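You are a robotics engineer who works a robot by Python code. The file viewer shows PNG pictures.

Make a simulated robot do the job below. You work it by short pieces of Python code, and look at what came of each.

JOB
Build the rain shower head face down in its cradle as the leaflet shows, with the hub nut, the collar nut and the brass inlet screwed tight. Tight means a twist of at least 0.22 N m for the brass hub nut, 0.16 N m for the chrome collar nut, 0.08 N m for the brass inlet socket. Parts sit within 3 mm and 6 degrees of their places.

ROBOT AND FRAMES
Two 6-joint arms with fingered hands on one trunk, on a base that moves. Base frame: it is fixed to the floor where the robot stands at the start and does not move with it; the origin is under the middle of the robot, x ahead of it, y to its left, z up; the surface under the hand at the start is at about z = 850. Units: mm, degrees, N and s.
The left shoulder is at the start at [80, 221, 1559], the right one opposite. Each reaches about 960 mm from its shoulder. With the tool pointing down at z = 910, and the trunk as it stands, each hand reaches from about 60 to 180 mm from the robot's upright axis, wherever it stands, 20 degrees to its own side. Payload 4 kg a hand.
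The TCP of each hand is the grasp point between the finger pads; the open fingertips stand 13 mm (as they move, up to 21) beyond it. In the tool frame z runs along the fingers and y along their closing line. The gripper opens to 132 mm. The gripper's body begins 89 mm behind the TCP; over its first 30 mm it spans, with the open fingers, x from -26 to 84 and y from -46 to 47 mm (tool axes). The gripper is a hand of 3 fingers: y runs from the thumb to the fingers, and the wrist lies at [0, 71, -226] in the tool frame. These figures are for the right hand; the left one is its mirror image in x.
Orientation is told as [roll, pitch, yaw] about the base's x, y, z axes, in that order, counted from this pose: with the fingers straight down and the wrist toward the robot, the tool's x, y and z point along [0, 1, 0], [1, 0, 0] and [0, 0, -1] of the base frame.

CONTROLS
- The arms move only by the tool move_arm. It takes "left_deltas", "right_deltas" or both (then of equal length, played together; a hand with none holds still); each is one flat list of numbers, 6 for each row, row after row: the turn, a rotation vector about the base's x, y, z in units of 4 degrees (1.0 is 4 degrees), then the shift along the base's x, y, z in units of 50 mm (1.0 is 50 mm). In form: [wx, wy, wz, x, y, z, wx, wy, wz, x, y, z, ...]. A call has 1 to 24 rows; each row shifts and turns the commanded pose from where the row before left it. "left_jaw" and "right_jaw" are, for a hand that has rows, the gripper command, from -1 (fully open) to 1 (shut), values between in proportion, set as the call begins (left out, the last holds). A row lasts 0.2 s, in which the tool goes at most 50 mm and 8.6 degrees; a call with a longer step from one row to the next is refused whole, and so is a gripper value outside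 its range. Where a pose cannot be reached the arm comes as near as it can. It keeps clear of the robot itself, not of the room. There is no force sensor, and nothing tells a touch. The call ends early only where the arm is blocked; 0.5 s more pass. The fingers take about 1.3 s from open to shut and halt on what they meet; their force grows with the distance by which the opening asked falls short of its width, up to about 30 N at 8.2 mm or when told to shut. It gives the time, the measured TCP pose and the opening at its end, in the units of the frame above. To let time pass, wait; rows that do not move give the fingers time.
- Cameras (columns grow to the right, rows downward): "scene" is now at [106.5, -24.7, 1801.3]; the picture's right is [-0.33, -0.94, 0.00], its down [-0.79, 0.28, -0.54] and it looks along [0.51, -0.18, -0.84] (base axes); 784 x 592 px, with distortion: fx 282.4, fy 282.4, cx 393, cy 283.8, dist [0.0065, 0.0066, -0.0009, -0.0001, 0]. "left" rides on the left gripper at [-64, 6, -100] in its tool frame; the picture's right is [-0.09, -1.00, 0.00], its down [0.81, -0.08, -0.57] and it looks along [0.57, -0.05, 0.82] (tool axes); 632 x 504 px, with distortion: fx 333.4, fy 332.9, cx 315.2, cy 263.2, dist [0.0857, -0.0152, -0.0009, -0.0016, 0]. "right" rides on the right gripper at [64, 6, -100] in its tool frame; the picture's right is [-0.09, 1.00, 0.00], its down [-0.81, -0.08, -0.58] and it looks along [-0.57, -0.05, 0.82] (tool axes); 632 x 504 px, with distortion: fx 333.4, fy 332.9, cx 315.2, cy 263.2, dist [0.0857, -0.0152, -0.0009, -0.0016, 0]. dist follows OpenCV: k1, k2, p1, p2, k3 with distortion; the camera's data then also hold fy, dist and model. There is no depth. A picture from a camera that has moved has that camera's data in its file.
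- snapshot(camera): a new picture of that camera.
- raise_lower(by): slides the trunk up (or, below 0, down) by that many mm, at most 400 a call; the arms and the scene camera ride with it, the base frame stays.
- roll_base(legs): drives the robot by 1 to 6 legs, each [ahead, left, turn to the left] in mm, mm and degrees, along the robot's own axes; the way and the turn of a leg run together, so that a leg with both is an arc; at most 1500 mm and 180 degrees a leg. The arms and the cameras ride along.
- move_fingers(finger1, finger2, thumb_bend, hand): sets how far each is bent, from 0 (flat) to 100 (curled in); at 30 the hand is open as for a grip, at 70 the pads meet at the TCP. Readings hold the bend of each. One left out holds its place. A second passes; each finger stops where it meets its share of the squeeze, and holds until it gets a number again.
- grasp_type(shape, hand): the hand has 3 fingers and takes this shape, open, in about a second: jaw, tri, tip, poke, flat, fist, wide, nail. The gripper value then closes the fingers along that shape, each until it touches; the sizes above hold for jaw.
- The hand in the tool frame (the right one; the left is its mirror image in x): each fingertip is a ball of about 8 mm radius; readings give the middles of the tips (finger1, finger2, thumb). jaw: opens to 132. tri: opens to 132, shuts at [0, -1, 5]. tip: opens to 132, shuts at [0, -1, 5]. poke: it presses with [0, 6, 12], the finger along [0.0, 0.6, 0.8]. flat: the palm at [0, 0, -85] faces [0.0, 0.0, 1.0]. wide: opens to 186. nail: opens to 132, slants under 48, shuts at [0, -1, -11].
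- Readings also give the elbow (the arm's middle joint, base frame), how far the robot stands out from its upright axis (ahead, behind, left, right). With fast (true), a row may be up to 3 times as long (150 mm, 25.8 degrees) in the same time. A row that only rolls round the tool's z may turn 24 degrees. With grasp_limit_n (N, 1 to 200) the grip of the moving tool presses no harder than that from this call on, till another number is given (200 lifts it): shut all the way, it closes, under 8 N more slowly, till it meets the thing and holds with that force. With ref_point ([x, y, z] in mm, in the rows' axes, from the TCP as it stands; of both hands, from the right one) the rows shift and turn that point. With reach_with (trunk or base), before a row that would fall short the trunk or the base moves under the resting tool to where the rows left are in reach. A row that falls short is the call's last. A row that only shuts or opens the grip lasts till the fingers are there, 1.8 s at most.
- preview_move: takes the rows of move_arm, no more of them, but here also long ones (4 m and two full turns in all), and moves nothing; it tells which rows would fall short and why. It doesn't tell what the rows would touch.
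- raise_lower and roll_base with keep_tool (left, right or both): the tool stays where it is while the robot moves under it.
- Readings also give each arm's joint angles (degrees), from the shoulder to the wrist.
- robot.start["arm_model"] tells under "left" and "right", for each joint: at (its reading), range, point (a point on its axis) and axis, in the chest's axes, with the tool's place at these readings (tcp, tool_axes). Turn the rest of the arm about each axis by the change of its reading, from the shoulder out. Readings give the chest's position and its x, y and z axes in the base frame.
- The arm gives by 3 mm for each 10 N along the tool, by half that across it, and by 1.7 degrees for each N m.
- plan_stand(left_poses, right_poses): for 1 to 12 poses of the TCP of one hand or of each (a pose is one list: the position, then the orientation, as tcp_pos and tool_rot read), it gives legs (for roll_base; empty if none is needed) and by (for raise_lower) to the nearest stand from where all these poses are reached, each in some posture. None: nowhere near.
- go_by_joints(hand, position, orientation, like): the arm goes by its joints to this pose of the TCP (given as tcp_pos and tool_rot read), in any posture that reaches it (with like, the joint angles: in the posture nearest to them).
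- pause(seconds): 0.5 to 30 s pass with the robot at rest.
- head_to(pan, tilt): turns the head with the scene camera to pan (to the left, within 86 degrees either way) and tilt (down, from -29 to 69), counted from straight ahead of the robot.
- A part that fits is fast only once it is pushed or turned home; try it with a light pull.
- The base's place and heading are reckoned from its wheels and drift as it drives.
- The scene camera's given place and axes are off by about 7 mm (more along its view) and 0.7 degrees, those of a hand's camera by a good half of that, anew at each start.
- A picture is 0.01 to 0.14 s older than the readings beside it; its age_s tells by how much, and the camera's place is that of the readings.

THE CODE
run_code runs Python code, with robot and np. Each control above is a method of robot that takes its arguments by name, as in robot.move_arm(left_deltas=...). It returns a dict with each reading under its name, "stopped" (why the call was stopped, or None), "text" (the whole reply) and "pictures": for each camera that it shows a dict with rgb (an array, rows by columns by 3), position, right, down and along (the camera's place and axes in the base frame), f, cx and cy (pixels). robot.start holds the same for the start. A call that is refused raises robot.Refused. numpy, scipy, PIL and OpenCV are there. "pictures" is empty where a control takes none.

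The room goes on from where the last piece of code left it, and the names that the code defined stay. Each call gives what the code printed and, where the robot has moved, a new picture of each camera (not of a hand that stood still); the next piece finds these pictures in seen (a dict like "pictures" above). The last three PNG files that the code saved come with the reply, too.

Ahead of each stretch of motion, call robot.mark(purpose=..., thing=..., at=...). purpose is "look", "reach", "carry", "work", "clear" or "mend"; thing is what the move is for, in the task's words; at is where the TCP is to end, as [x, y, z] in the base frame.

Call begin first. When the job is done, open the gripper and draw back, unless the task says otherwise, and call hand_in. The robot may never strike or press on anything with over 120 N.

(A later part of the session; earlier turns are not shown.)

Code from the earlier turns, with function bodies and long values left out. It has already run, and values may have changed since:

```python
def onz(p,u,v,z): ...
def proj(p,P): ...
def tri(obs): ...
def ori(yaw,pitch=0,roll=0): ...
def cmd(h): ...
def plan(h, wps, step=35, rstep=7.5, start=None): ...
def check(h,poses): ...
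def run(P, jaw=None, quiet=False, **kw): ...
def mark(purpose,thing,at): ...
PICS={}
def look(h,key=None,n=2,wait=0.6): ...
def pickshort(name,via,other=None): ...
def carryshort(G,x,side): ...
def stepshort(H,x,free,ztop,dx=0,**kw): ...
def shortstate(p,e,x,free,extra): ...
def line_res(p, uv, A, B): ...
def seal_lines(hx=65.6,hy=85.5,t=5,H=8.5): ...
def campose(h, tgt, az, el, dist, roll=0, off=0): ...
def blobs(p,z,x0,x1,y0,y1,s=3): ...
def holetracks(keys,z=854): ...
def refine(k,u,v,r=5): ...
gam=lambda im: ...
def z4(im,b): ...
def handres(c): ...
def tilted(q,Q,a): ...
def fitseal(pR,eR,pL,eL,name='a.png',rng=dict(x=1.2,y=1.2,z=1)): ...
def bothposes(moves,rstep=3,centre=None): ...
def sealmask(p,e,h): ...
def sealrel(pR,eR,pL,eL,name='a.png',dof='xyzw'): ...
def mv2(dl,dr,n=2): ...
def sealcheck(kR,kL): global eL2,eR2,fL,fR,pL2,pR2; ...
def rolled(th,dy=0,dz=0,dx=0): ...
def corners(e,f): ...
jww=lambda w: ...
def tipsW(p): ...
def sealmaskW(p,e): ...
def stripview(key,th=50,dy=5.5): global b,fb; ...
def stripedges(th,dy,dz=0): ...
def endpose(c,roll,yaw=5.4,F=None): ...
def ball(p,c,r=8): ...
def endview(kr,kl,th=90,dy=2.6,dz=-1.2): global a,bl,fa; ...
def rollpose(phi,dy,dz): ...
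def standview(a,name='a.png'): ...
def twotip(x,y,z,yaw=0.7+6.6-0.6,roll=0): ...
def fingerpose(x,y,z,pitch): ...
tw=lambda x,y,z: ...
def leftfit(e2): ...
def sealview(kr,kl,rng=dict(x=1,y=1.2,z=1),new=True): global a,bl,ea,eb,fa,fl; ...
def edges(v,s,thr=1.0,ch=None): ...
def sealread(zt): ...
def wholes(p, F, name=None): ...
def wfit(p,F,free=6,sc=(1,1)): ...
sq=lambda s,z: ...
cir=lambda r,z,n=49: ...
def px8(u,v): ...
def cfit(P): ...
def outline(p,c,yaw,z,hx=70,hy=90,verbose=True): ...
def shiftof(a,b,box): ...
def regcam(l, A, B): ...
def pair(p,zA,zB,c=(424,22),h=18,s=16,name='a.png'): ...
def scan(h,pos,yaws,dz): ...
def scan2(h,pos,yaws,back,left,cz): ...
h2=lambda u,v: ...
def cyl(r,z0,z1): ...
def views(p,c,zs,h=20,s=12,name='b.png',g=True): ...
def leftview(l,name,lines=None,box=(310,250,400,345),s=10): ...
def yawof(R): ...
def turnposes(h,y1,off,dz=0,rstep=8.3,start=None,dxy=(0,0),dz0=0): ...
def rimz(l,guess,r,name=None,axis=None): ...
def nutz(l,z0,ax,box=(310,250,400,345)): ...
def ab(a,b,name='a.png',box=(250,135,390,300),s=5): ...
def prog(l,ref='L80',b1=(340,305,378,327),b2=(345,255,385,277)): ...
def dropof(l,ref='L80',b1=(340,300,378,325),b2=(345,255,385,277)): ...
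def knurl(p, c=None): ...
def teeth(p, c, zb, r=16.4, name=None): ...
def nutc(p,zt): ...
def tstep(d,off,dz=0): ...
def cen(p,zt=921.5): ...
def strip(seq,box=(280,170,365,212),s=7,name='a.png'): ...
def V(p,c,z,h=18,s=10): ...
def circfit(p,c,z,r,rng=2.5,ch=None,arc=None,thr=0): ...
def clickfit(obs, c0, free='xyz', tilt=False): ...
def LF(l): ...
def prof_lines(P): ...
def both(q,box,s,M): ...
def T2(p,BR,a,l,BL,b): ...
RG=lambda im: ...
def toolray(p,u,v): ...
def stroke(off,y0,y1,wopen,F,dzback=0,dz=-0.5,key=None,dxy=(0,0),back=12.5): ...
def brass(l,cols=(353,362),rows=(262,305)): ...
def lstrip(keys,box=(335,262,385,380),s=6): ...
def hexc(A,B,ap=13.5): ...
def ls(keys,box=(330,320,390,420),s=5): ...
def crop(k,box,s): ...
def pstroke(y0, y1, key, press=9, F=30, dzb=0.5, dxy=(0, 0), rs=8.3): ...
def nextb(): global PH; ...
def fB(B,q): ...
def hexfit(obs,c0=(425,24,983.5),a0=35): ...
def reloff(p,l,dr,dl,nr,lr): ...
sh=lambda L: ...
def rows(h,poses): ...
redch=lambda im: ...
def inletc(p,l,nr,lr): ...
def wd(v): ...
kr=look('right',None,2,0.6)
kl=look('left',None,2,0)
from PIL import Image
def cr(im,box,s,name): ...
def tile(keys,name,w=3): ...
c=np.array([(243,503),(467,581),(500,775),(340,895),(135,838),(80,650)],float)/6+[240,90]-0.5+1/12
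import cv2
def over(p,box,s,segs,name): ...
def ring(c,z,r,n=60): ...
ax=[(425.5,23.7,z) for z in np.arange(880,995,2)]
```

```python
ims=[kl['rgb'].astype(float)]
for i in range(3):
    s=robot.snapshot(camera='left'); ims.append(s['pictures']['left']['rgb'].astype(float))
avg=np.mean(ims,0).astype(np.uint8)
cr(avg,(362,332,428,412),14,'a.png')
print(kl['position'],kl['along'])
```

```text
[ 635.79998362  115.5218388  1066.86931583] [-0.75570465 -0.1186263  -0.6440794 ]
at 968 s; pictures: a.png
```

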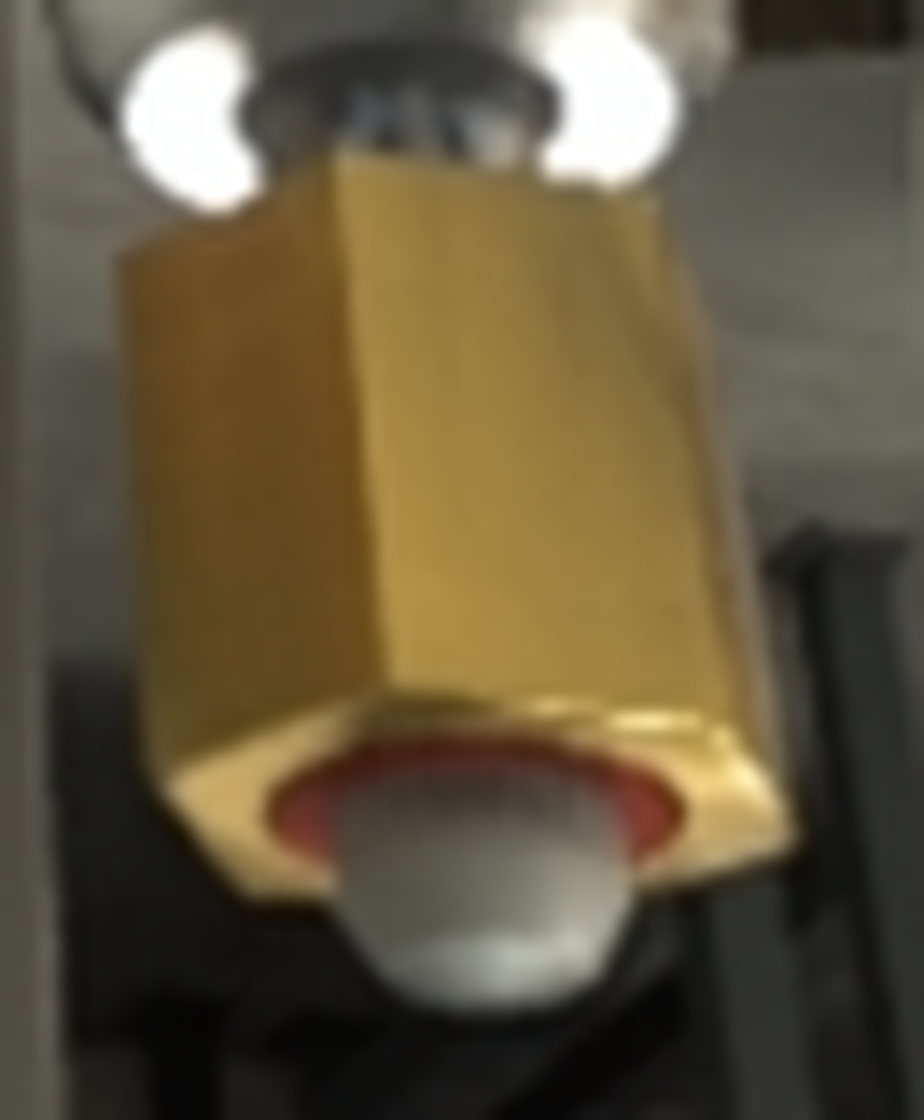

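```python
from scipy.optimize import least_squares
from scipy.spatial.transform import Rotation as Rot
def px(pts,x0,y0,s): return np.array(pts,float)/s+[x0,y0]-0.5+0.5/s
Lt=px([(155,785),(392,682),(735,722),(800,843),(250,898)],362,332,14)
Lb=px([(118,258),(337,148),(660,192)],362,332,14)
Rt=c; Rb=px([(272,375),(465,445),(122,510)],240,90,6)
def hexpts(cen,tx,ty,ph,r,h):
    Rm=Rot.from_rotvec(np.radians([tx,ty,0])).as_matrix()
    a=np.radians(ph+60*np.arange(6))
    T=np.c_[r*np.cos(a),r*np.sin(a),0*a]; B=T-[0,0,h]
    return T@Rm.T+cen,B@Rm.T+cen
P=np.array([onz(kr,u,v,983.6) for u,v in c]); m=P.mean(0)
ph0=np.degrees(np.arctan2(P[0,1]-m[1],P[0,0]-m[0])); print(ph0)
def pj(p,Q): return np.array([proj(p,q)[:2] for q in Q])
def near(A,B): 
    return [int(np.argmin(np.linalg.norm((A-A.mean(0)*0)-b,axis=1))) for b in B]
T,B=hexpts(np.array([424,23,983.6]),0,0,ph0,15.1,28)
print(pj(kl,T).round(1),Lt.round(1)); print(pj(kl,B).round(1),Lb.round(1))
print(pj(kr,T).round(1),Rt.round(1)); print(pj(kr,B).round(1),Rb.round(1))
```

```text
-145.70272559020154
[[399.6 397.6]
 [417.  392.3]
 [412.5 383.9]
 [389.1 381.2]
 [372.2 387.2]
 [378.2 395.2]] [[372.6 387.6]
 [389.5 380.2]
 [414.  383.1]
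 [418.7 391.8]
 [379.4 395.7]]
[[395.1 358.9]
 [411.  352.5]
 [406.7 343.1]
 [385.2 340.6]
 [369.8 347.7]
 [375.4 356.6]] [[370.  350. ]
 [385.6 342.1]
 [408.7 345.2]]
[[280.1 174.4]
 [253.  197.7]
 [263.  230. ]
 [296.3 240.3]
 [322.8 220.7]
 [316.7 187.2]] [[280.1 173.4]
 [317.4 186.4]
 [322.9 218.8]
 [296.2 238.8]
 [262.1 229.2]
 [252.9 197.9]]
[[285.1 152.3]
 [261.8 173.2]
 [269.9 202.5]
 [298.7 212. ]
 [321.6 194. ]
 [316.3 163.8]] [[284.9 152.1]
 [317.1 163.8]
 [259.9 174.6]]
at 968 s; pictures: none, as the robot has not moved
```

```python
iLt=[4,3,2,1,5]; iLb=[4,3,2]; iRt=[0,5,4,3,2,1]; iRb=[0,5,1]
def res(x,use='LR'):
    out=[]
    if 'L' in use:
        T,B=hexpts(x[0:3],x[6],x[7],x[8],x[9],x[10])
        out+=list((pj(kl,T[iLt])-Lt).ravel())+list((pj(kl,B[iLb])-Lb).ravel())
    if 'R' in use:
        T,B=hexpts(x[3:6],x[6],x[7],x[8],x[9],x[10])
        out+=list((pj(kr,T[iRt])-Rt).ravel())+list((pj(kr,B[iRb])-Rb).ravel())
    out+=list((x[0:3]-[424,23,983.6])*0.1)+list((x[3:6]-[424,23,983.6])*[0.1,0.1,0.4])
    return np.array(out)
x0=np.array([424,23,983.6,424,23,983.6,0,0,ph0,15.1,28])
for use in ('L','R','LR'):
    s=least_squares(res,x0,args=(use,)); J=s.jac
    cov=np.linalg.pinv(J.T@J)*0.35**2
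    print(use,s.x.round(1),'sd tilt',np.sqrt(np.diag(cov))[6:8].round(2),'rms',np.sqrt(np.mean(s.fun**2)).round(2))
```

```text
L [ 4.243e+02  2.230e+01  9.835e+02  4.240e+02  2.300e+01  9.836e+02
 -1.000e-01  7.000e-01 -1.445e+02  1.560e+01  2.630e+01] sd tilt [0.39 0.57] rms 0.23
R [ 4.240e+02  2.300e+01  9.836e+02  4.236e+02  2.290e+01  9.836e+02
 -9.000e-01  2.200e+00 -1.455e+02  1.530e+01  2.350e+01] sd tilt [0.29 0.62] rms 0.43
LR [ 4.286e+02  2.430e+01  9.851e+02  4.239e+02  2.290e+01  9.830e+02
 -2.000e-01  7.000e-01 -1.452e+02  1.530e+01  2.560e+01] sd tilt [0.19 0.25] rms 0.45
at 968 s; pictures: none, as the robot has not moved
```

```python
pr,Rr=cmd('right'); pl,Rl=cmd('left')
def tiltR(R,deg,ax): return Rot.from_rotvec(np.radians(deg)*np.array(ax,float)).as_matrix()@R
for end,Re in [((440,-130,1060),tiltR(ori(90),-12,(0,1,0))),((450,-130,1060),tiltR(ori(100),-15,(0,1,0))),((460,-130,1050),ori(100))]:
    wr=[(pr+[2,-4,22],tiltR(Rr,-3,(0,1,0)),12,7.5),(np.array(end,float),Re,30,7.5)]
    Pr=plan('right',wr); print(len(Pr)); check('right',Pr)
for end in [(520,200,1050),(540,190,1050)]:
    Pl=plan('left',[(np.array(end,float),Rl,20,7.5)]); check('left',Pl)
```

```text
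8
right rows 8 min margin 2 max joint step 4 end q [-28, -3, 112, -44, -113, -75] [6, 5, 4, 3, 3, 2, 2, 2]
8
right rows 8 min margin 5 max joint step 4 end q [-29, -5, 113, -46, -104, -81] 
8
right rows 8 min margin 3 max joint step 4 end q [-25, 5, 103, -42, -112, -92] 
left rows 7 min margin 4 max joint step 3 end q [7, 17, 86, 42, -110, 109] 
left rows 6 min margin 6 max joint step 3 end q [6, 20, 81, 41, -109, 109]
at 968 s; pictures: none, as the robot has not moved
```

```python
endR=np.array([450,-130,1060.]); Re=tiltR(ori(100),-15,(0,1,0))
Pr=plan('right',[(pr+[2,-4,22],tiltR(Rr,-3,(0,1,0)),12,7.5),(endR,Re,30,7.5)])
Pl=plan('left',[(np.array([540,190,1050.]),Rl,14.2,7.5)])
print(len(Pr),len(Pl))
while len(Pl)<len(Pr): Pl=list(Pl)+[Pl[-1]]
while len(Pr)<len(Pl): Pr=list(Pr)+[Pr[-1]]
mark('clear','rain shower head',endR)
r=run({'right':Pr,'left':Pl},{'right':-1,'left':-1})
print(r['stopped'], r['right_gripper_width'], r['left_gripper_width'])
kr2=look('right',None,2,0.6); kl2=look('left',None,2,0)
sc=robot.snapshot(camera='scene')['pictures']['scene']
cr(sc['rgb'],(280,215,520,410),5,'c.png')
```

```text
8 9
right t 970.5 tcp [ 454.1 -129.2 1061.2] rpy [-14.8   2.3  99.5] err [4.1 0.8 1.2] [ 0.3  0.  -0.2] w 132.1 bend [30.0, 30.0, 19.0] stop None
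left t 970.5 tcp [ 538.7  188.4 1056.1] rpy [14.7 -1.6 96.7] err [-1.3 -1.6  6.1] [-0.2 -0.2 -0.1] w 185.6 bend [2.0, 3.0, 8.0] stop None
None 132.1 185.6
right cam-tcp [ 453.7 -128.5 1059.6] [-14.6   2.3  99.7] err [ 3.7  1.5 -0.4] [ 0.2  0.2 -0. ] tips [[11.8, 74.5, 5.1], [-11.7, 73.8, 6.2], [0.0, -76.8, 4.9]]
left cam-tcp [ 538.6  188.4 1053.8] [14.7 -1.9 96.7] err [-1.4 -1.6  3.8] [ 0.1 -0.2 -0.1] tips [[-12.0, 102.6, -13.2], [11.8, 101.3, -11.7], [0.0, -103.4, -15.5]]
at 971 s; pictures: scene, right, left, c.png
```

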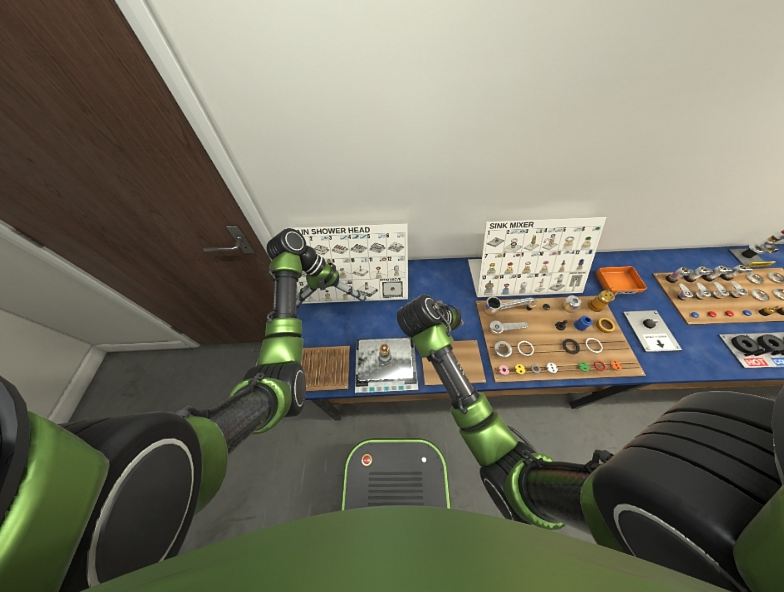

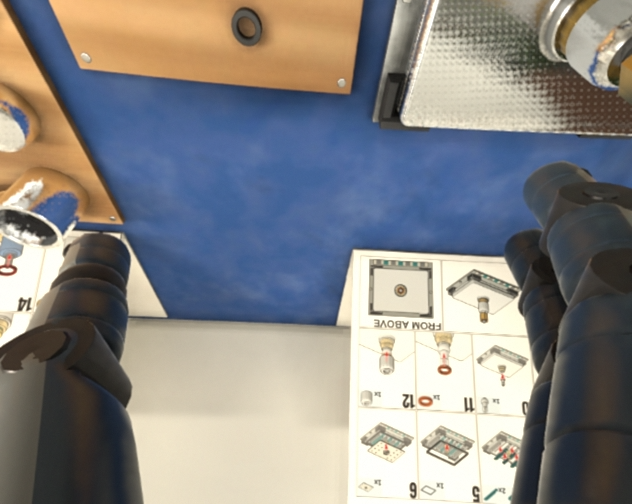

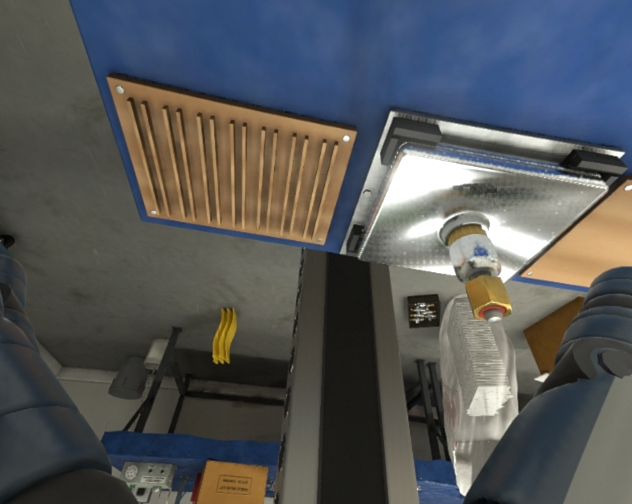

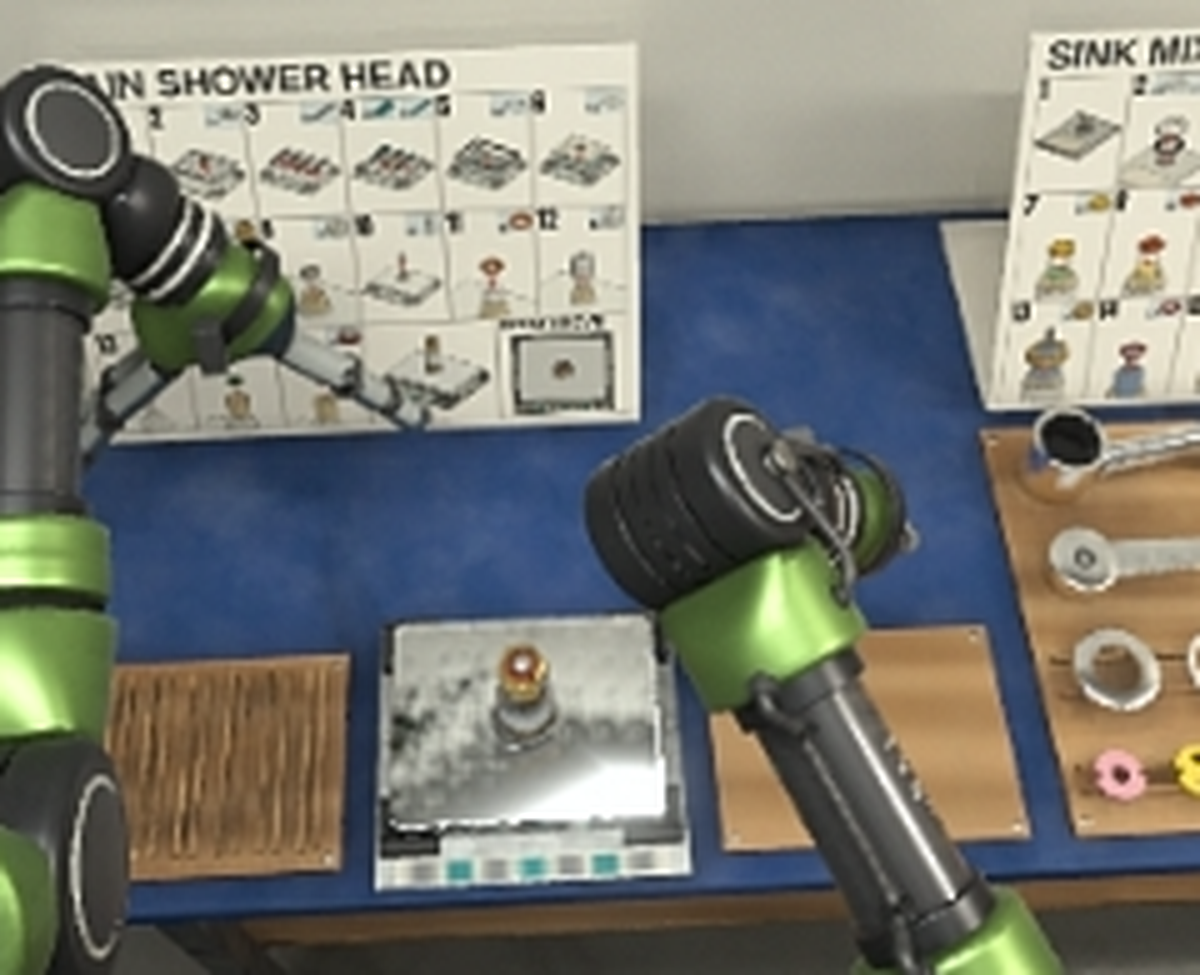

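Request:
hand_in()

```text
Handed in.
```

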